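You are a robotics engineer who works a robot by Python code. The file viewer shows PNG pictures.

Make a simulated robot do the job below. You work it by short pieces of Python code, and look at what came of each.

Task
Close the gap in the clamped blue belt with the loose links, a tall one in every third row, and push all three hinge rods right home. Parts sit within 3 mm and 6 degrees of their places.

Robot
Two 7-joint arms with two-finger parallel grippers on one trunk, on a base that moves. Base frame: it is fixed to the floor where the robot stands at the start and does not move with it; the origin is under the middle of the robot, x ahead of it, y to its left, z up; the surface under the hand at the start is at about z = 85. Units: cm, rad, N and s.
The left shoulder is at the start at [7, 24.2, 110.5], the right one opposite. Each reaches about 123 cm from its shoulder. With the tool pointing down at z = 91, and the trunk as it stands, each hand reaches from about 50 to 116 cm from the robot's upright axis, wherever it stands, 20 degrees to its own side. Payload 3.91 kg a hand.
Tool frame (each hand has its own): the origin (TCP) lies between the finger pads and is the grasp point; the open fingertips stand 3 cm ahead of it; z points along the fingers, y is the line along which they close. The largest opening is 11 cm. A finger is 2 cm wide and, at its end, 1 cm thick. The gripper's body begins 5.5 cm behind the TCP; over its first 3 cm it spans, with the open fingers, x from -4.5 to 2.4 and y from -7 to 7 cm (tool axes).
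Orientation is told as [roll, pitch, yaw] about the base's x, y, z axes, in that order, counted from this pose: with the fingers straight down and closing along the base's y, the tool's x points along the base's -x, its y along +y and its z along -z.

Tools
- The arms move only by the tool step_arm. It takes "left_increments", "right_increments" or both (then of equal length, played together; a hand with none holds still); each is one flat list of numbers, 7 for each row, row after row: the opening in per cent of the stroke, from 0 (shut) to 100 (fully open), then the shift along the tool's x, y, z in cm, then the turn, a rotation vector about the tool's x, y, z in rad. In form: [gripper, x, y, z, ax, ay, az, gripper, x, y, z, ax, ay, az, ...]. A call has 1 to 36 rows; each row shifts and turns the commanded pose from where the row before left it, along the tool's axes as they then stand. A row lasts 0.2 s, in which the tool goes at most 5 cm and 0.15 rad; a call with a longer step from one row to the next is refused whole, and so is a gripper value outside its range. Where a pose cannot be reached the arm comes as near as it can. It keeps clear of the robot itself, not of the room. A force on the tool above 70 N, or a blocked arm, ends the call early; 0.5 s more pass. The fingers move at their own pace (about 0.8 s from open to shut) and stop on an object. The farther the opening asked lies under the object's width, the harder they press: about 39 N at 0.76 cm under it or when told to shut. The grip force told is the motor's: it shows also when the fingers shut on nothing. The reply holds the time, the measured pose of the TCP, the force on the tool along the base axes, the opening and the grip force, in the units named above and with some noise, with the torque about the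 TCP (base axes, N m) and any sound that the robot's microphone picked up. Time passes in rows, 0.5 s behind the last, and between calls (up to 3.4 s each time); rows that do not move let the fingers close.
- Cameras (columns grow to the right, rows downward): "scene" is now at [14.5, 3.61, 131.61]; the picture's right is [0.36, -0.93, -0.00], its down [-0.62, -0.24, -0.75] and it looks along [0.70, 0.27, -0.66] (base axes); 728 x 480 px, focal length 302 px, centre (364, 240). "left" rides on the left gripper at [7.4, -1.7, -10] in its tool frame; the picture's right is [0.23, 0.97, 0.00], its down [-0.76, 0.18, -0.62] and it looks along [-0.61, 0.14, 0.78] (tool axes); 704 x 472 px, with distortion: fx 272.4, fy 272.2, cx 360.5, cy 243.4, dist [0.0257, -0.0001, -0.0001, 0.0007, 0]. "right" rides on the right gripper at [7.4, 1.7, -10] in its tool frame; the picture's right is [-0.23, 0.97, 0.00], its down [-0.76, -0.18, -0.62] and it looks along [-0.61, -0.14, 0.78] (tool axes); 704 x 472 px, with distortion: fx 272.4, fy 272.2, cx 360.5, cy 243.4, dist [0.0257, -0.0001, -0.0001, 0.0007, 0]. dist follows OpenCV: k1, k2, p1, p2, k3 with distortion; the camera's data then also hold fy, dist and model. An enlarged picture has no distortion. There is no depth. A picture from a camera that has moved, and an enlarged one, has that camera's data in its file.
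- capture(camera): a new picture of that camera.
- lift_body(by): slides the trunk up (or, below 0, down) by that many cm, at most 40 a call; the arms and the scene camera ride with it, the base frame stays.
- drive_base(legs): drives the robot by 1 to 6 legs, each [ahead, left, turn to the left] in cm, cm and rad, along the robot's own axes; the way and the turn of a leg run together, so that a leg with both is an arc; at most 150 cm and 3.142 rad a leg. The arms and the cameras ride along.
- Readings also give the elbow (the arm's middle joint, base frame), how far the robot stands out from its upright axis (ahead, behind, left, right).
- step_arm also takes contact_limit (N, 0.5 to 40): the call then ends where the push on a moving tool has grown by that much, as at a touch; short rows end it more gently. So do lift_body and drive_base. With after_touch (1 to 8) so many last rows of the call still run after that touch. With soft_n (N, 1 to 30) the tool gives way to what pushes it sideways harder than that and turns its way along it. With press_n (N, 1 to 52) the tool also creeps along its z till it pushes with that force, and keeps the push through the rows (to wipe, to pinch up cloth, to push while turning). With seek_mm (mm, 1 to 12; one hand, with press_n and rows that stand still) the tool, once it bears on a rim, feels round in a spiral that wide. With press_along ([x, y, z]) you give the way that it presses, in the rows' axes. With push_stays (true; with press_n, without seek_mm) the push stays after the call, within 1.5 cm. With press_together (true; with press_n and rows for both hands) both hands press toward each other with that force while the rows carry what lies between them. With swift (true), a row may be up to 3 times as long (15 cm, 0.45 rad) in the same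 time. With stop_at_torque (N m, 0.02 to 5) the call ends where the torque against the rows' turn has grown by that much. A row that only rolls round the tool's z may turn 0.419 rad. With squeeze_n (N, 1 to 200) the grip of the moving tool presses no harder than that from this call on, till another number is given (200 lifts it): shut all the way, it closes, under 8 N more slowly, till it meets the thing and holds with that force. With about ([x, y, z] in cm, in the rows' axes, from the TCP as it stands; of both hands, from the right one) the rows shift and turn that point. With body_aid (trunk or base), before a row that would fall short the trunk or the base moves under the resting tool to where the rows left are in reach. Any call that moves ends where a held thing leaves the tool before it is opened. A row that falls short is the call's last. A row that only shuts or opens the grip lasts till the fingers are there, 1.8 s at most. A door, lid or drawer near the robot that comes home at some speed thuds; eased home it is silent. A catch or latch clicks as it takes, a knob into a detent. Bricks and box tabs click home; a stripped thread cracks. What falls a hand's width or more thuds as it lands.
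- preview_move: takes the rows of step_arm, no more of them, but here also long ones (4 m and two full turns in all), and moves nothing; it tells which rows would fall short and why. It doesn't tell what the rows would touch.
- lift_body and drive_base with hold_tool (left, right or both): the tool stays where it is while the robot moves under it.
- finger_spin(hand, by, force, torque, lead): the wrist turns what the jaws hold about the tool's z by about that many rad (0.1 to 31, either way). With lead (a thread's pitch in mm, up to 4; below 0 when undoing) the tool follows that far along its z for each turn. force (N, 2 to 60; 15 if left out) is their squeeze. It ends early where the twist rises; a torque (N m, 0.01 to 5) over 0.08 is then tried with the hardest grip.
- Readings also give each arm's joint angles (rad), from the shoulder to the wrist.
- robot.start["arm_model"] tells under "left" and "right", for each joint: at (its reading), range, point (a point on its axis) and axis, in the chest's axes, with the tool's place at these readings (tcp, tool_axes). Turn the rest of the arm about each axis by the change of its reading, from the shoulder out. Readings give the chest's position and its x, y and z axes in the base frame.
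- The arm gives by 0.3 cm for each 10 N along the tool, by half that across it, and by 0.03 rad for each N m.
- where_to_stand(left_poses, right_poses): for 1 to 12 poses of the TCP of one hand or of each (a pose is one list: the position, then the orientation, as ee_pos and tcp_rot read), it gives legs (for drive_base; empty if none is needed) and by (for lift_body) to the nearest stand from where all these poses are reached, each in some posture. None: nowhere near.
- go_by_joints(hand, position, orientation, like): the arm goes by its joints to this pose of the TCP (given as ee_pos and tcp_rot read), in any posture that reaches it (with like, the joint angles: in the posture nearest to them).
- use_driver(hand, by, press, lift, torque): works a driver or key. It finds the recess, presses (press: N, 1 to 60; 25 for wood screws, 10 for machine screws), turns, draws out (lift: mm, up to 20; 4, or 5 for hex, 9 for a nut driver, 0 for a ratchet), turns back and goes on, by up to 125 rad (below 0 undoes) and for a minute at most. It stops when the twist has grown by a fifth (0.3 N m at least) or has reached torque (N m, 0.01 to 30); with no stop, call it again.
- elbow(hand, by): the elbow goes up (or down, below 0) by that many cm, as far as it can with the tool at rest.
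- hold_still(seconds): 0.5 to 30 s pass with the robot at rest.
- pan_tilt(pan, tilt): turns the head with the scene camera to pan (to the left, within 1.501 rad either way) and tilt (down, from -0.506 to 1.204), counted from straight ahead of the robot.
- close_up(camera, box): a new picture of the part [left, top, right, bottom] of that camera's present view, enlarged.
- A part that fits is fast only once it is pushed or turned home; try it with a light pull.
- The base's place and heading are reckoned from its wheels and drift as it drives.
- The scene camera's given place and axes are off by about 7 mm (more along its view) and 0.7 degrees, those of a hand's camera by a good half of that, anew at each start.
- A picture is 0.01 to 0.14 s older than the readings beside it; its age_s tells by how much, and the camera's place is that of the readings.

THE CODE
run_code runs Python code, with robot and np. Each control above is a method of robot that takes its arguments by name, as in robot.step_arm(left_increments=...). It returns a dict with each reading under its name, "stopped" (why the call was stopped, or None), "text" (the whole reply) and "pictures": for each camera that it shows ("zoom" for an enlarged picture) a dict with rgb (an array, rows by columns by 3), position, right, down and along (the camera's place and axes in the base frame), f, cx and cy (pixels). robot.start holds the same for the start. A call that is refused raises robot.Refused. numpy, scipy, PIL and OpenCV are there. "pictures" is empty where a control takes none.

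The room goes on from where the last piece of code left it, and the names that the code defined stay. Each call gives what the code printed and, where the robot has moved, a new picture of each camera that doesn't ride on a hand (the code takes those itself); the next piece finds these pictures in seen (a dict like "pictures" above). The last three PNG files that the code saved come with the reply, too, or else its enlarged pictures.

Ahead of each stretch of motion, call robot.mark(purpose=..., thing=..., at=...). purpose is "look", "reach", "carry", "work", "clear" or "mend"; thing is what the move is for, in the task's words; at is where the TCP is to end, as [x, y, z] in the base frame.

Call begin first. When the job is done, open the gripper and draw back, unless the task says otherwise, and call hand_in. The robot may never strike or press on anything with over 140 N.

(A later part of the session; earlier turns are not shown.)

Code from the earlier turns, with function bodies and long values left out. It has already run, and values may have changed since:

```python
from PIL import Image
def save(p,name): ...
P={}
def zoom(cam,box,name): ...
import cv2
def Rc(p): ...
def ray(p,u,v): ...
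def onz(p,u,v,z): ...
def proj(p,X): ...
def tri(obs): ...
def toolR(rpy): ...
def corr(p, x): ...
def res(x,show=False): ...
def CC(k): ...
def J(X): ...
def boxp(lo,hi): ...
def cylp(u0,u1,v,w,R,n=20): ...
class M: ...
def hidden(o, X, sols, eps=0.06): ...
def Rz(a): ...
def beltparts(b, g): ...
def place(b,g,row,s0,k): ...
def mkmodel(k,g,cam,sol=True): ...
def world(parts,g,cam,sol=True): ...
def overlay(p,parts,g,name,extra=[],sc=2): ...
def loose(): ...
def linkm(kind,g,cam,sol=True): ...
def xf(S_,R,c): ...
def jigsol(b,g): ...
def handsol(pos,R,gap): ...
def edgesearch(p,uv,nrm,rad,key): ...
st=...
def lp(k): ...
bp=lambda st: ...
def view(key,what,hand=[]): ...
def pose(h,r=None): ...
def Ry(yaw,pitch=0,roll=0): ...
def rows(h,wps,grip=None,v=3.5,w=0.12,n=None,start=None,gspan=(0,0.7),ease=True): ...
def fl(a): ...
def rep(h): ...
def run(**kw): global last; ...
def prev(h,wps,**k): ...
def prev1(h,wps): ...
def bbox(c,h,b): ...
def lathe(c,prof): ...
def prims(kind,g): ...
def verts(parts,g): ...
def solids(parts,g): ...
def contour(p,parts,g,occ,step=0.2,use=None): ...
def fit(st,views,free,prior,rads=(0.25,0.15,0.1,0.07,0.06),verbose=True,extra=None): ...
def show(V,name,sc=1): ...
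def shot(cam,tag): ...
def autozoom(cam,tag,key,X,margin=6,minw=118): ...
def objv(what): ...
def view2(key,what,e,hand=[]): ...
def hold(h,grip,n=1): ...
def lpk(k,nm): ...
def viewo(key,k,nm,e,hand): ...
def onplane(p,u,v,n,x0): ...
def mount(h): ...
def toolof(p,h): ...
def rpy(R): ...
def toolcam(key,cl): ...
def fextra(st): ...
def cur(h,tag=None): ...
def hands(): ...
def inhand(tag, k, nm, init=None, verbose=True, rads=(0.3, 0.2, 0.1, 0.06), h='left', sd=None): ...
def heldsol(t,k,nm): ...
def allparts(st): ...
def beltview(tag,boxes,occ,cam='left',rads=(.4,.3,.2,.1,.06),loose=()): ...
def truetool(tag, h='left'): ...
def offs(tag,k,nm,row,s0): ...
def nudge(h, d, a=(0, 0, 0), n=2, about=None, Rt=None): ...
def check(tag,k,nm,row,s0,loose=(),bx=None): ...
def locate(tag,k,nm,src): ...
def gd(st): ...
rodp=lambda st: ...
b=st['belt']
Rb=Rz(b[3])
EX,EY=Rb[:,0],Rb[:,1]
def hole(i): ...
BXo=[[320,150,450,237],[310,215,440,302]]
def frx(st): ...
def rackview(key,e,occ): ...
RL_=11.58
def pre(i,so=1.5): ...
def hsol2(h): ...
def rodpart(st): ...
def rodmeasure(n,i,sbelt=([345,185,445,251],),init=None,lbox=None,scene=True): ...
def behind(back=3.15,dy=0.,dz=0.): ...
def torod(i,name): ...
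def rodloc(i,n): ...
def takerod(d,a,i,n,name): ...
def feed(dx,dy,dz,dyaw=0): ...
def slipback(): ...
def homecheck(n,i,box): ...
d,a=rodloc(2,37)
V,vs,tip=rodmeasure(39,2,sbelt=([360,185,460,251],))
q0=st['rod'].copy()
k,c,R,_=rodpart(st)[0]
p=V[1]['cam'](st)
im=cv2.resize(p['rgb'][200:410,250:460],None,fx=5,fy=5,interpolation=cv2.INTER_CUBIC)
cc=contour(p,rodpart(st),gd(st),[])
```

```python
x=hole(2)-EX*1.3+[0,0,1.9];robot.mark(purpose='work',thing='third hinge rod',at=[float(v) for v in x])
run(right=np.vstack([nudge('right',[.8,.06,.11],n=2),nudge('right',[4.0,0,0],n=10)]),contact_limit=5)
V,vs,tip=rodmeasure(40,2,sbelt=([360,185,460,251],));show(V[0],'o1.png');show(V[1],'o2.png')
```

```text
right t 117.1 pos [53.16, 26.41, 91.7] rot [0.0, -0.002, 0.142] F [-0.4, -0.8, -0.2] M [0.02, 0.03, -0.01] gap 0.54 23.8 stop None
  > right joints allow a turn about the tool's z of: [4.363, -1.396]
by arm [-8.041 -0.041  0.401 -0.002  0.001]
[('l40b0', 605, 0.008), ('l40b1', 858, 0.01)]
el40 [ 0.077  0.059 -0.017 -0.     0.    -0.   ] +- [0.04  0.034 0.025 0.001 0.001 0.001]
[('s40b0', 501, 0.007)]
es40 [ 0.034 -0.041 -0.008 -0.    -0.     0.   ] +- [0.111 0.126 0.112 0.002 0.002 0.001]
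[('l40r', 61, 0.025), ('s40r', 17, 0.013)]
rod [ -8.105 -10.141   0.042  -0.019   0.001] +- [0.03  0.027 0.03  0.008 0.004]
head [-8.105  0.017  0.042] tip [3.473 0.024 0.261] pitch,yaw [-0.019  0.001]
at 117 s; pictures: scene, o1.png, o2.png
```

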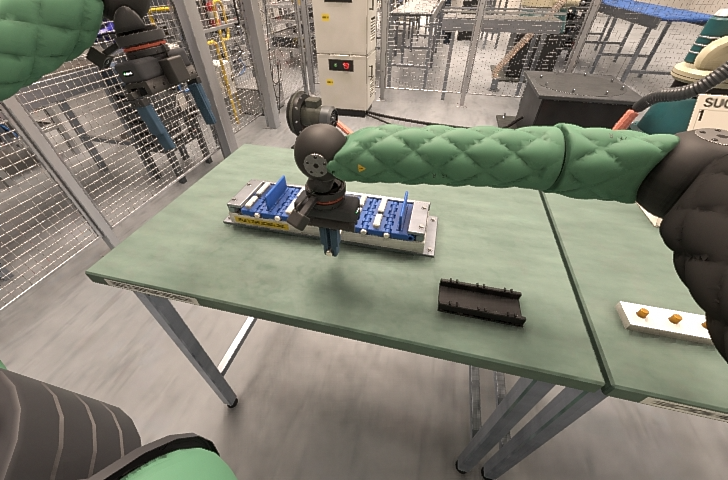

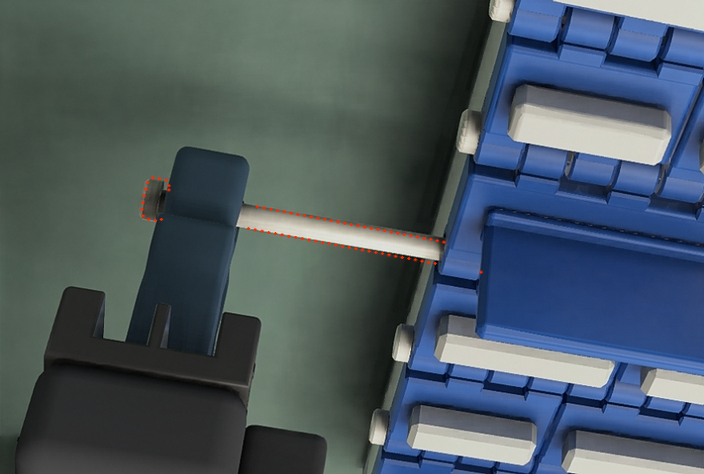

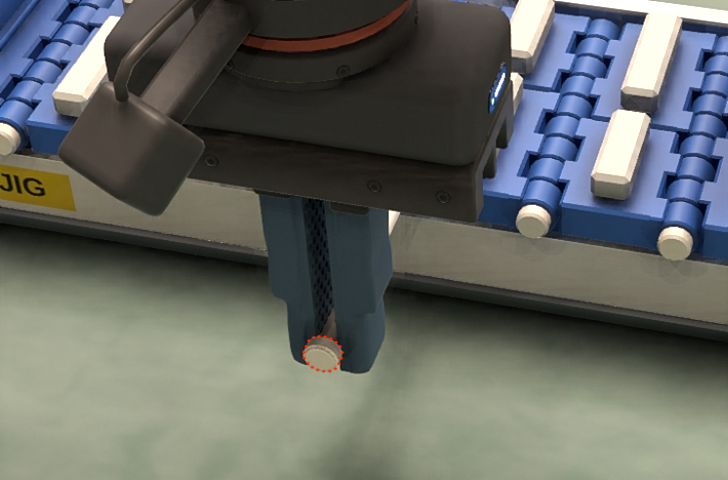

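```python
def slipback(back=3.35):
    run(right=hold('right',20,1))
    r_=nudge('right',[-back,0,-.05],n=3);r_[:,1:4]*=np.array([[.9],[1.35],[.75]]);run(right=r_)
    run(right=hold('right',0,1))
if feed(5.2,0,-.06): slipback()
t=cur('right');print(Rb.T@(t[0]-hole(2)))
cur('left','l41');zoom('left',[285,210,403,289],'l41r')
```

```text
right t 119.8 pos [58.39, 27.14, 91.61] rot [0.002, -0.002, 0.142] F [-0.8, 0.0, 0.2] M [-0.03, 0.03, -0.01] gap 0.54 23.8 stop None
  > right joints allow a turn about the tool's z of: [4.538, -1.396]
right t 120.4 pos [58.24, 27.15, 91.67] rot [0.0, -0.002, 0.142] F [-0.4, -0.3, -0.4] M [0.01, 0.0, -0.02] gap 2.26 0.1 stop None
  > right joints allow a turn about the tool's z of: [4.538, -1.396]
right t 121.3 pos [55.1, 26.56, 91.51] rot [0.0, -0.003, 0.142] F [-0.6, -0.6, 0.9] M [0.0, 0.02, -0.03] gap 2.26 0.0 stop None
  > right joints allow a turn about the tool's z of: [4.538, -1.396]
right t 122.7 pos [55.11, 26.58, 91.48] rot [-0.002, 0.003, 0.142] F [-0.2, -0.3, 0.5] M [-0.01, -0.01, 0.03] gap 0.01 16.7 stop None
  > right joints allow a turn about the tool's z of: [4.538, -1.396]
[-4.841 -0.097  1.994]
at 123 s; pictures: scene, l41r.png
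```

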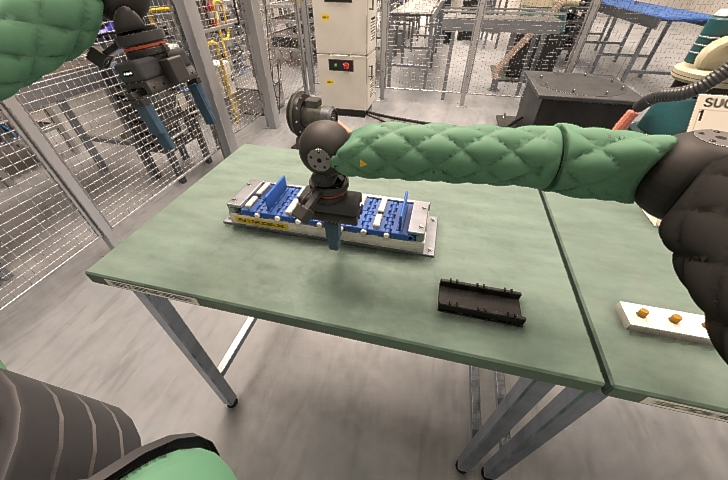

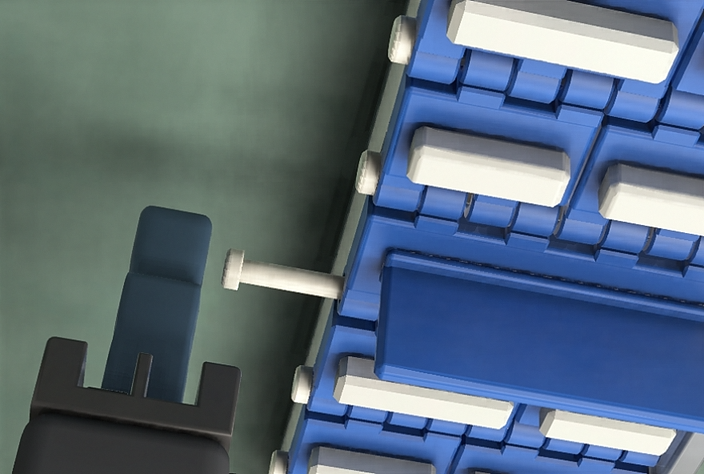

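```python
run(right=np.vstack([nudge('right',[2.8,.08,-.05],n=6),nudge('right',[1.6,0,0],n=8)]),contact_limit=15)
t=cur('right');print(Rb.T@(t[0]-hole(2)));homecheck(42,2,[285,210,403,289])
```

```text
right t 126.0 pos [58.74, 27.28, 91.46] rot [-0.003, 0.004, 0.142] F [-3.6, -0.3, -0.5] M [-0.01, 0.1, 0.0] gap 0.01 16.9 stop stopped in row 14 (right hand): the force on the tool changed by as much as was asked; the commanded pose now lies on the row's line, as far along as the tool got
  > right joints allow a turn about the tool's z of: [4.538, -1.396]
  > stopped in row 14 (right hand): the force on the tool changed by as much as was asked; the commanded pose now lies on the row's line, as far along as the tool got
[-1.241  0.158  1.874]
[('l42b0', 607, 0.009), ('l42b1', 753, 0.011)]
el42 [ 0.085  0.057 -0.009 -0.     0.    -0.   ] +- [0.045 0.035 0.026 0.001 0.001 0.001]
at 126 s; pictures: scene, l42r.png, o1.png
```

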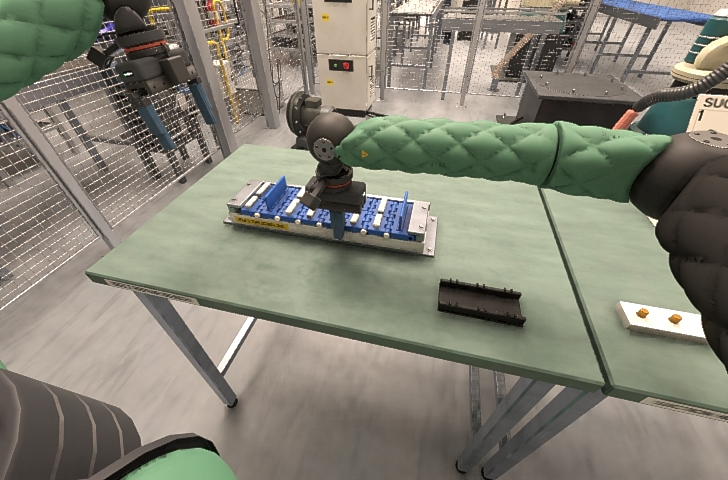

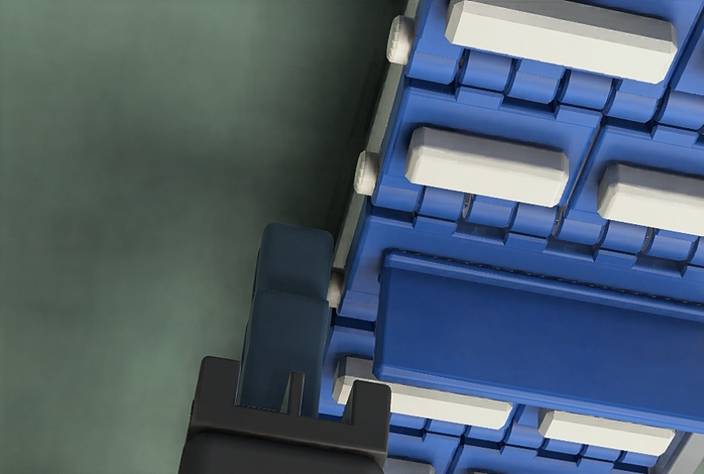

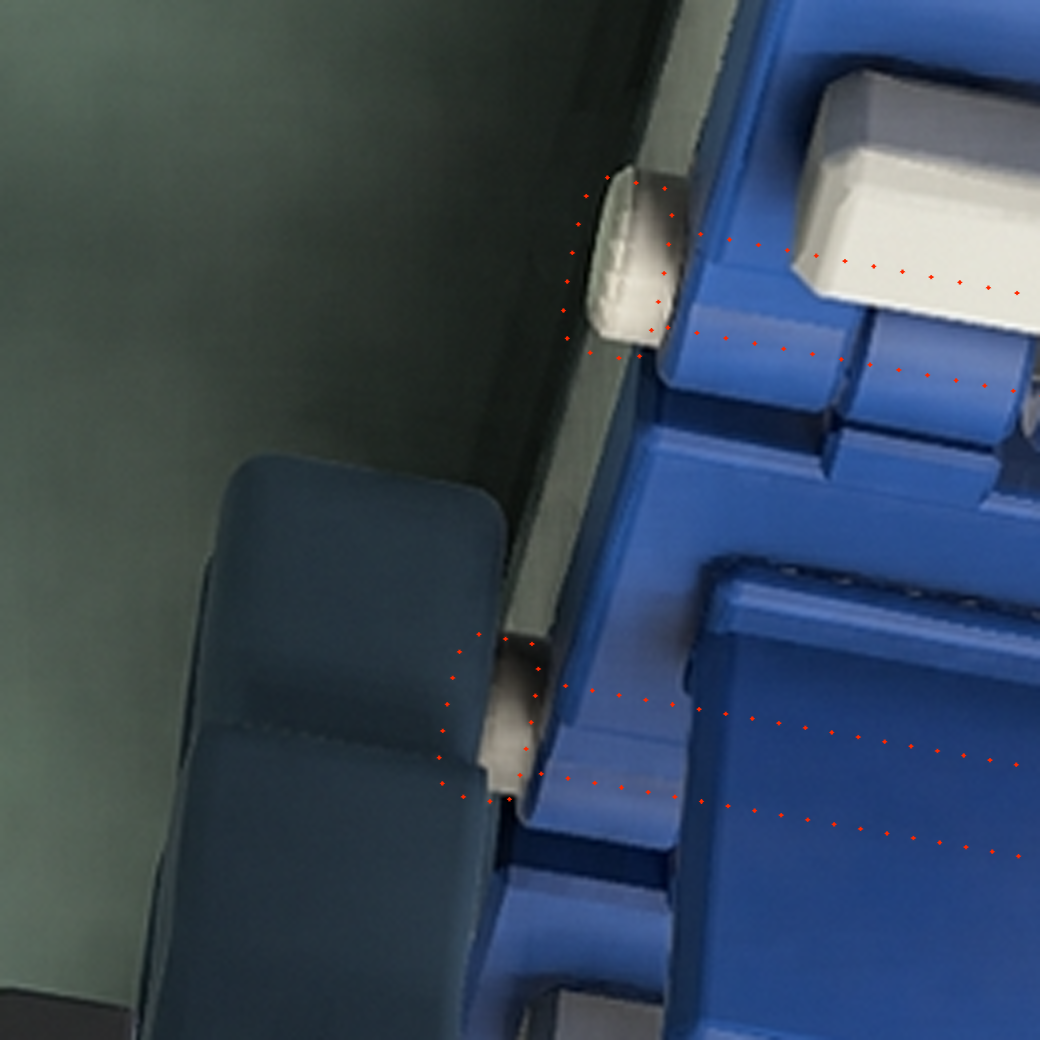

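```python
t=cur('right');x=t[0]-EX*7-EY*22+[0,0,14]
robot.mark(purpose='clear',thing='third hinge rod',at=[float(v) for v in x])
run(right=rows('right',[(t[0]-EX*2.8+[0,0,.5],Ry(b[3])),(t[0]-EX*6-EY*6+[0,0,7],Ry(b[3])),(x,Ry(b[3]))],start=t,grip=100,gspan=(.35,.9),v=3.3))
cur('left','l43');P['s43']=robot.capture(camera='scene')['pictures']['scene']
vs=beltview('l43',BXo,handsol(*cur('left'),11),loose=(10,11,12))
vs2=beltview('s43',[[260,175,380,254],[310,180,430,259]],[],cam='scene',loose=(10,11,12))
for i in range(3):
    st['rod']=np.array([0,-i*5.079,0,0,0.]);oc=lambda st:solids(allparts(st),gd(st))
    Vh=[dict(v,parts=rodpart,occ=lambda st:[xf(boxp([0.0,-40,-5],[20,40,5]),Rb,hole(0)+EX*.12)],deps=['rod']) for v in vs+vs2]
    fit(st,Vh,['rod'],{'rod':(st['rod'].copy(),[.3,.3,.3,.002,.002])},rads=(.15,.1,.06),verbose=False);print('rod',i,st['rod'][:3]+[0,i*5.079,0])
zoom('scene',[215,150,445,280],'sE');save(P['sE'],'o1.png');save(P['s43b0'],'o2.png');zoom('left',[320,195,438,274],'lE');save(P['lE'],'o3.png')
```

```text
right t 128.8 pos [54.81, 4.51, 105.48] rot [0.009, -0.005, 0.142] F [-0.8, 0.2, 0.0] M [0.01, -0.03, 0.0] gap 10.99 0.0 stop None
  > right joints allow a turn about the tool's z of: [5.411, -1.396]
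[('l43b0', 601, 0.008), ('l43b1', 805, 0.01)]
el43 [ 0.085  0.075 -0.03   0.    -0.    -0.001] +- [0.043 0.038 0.028 0.001 0.001 0.001]
d10 [ 0.043  0.101  0.009 -0.001] +- [0.017 0.026 0.005 0.02 ]
d11 [ 0.084  0.112  0.023 -0.001] +- [0.012 0.028 0.006 0.02 ]
d12 [ 0.049  0.012  0.005 -0.001] +- [0.014 0.029 0.004 0.019]
[('s43b0', 1265, 0.009), ('s43b1', 1032, 0.008)]
es43 [-0.092  0.008 -0.066 -0.     0.001 -0.   ] +- [0.072 0.074 0.041 0.001 0.001 0.   ]
d10 [ 0.001  0.005  0.007 -0.   ] +- [0.033 0.017 0.005 0.019]
d11 [0.027 0.015 0.011 0.001] +- [0.03  0.018 0.006 0.019]
d12 [ 0.001 -0.031 -0.    -0.003] +- [0.028 0.013 0.002 0.019]
rod 0 [ 0.024  0.05  -0.065]
rod 1 [ 0.115  0.007 -0.1  ]
rod 2 [ 0.096 -0.007 -0.066]
at 129 s; pictures: scene, o2.png, lE.png, o3.png
```

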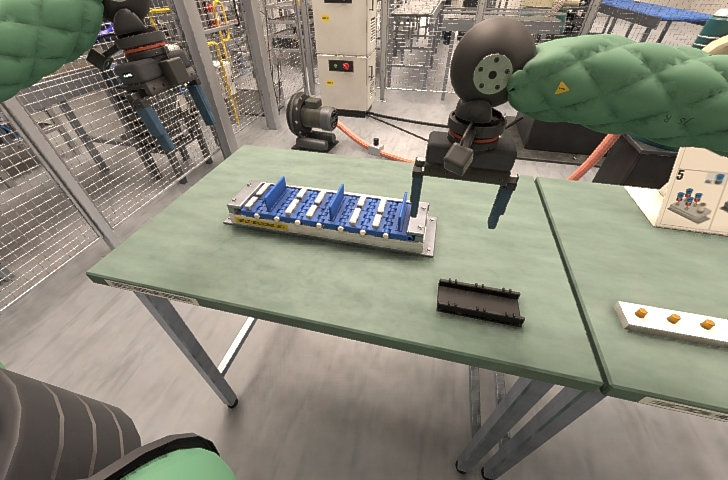

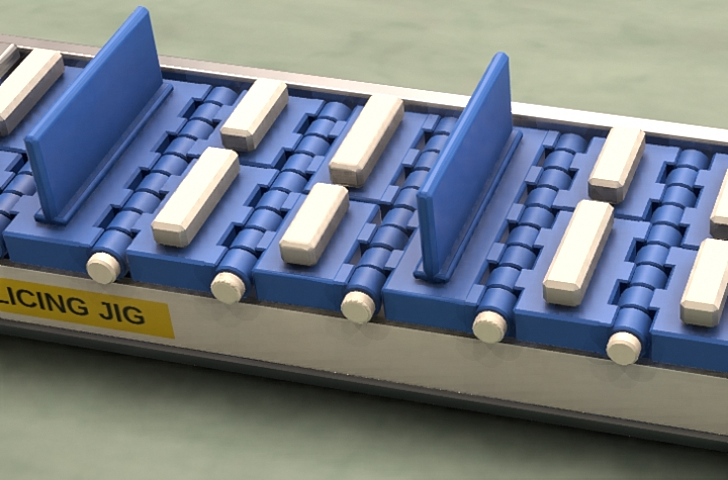

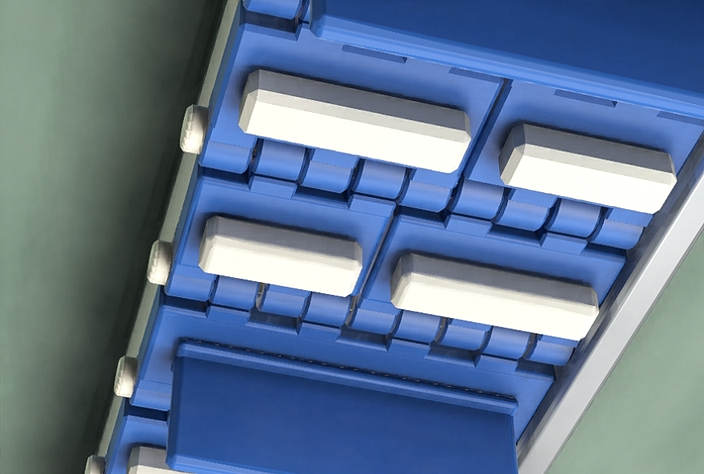

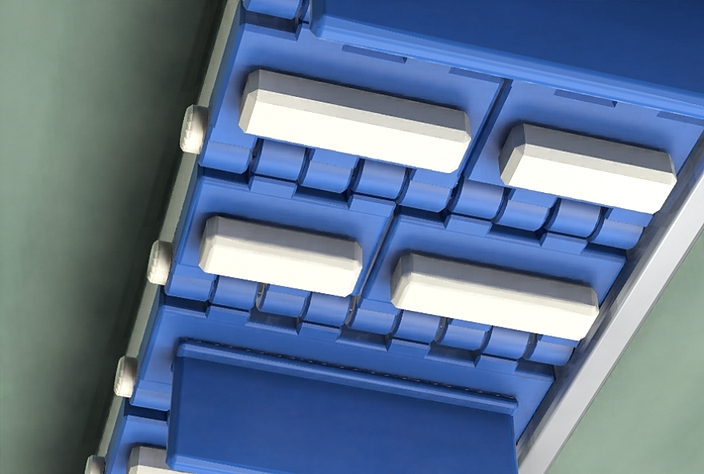

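Request:
hand_in()

```text
Handed in.
```

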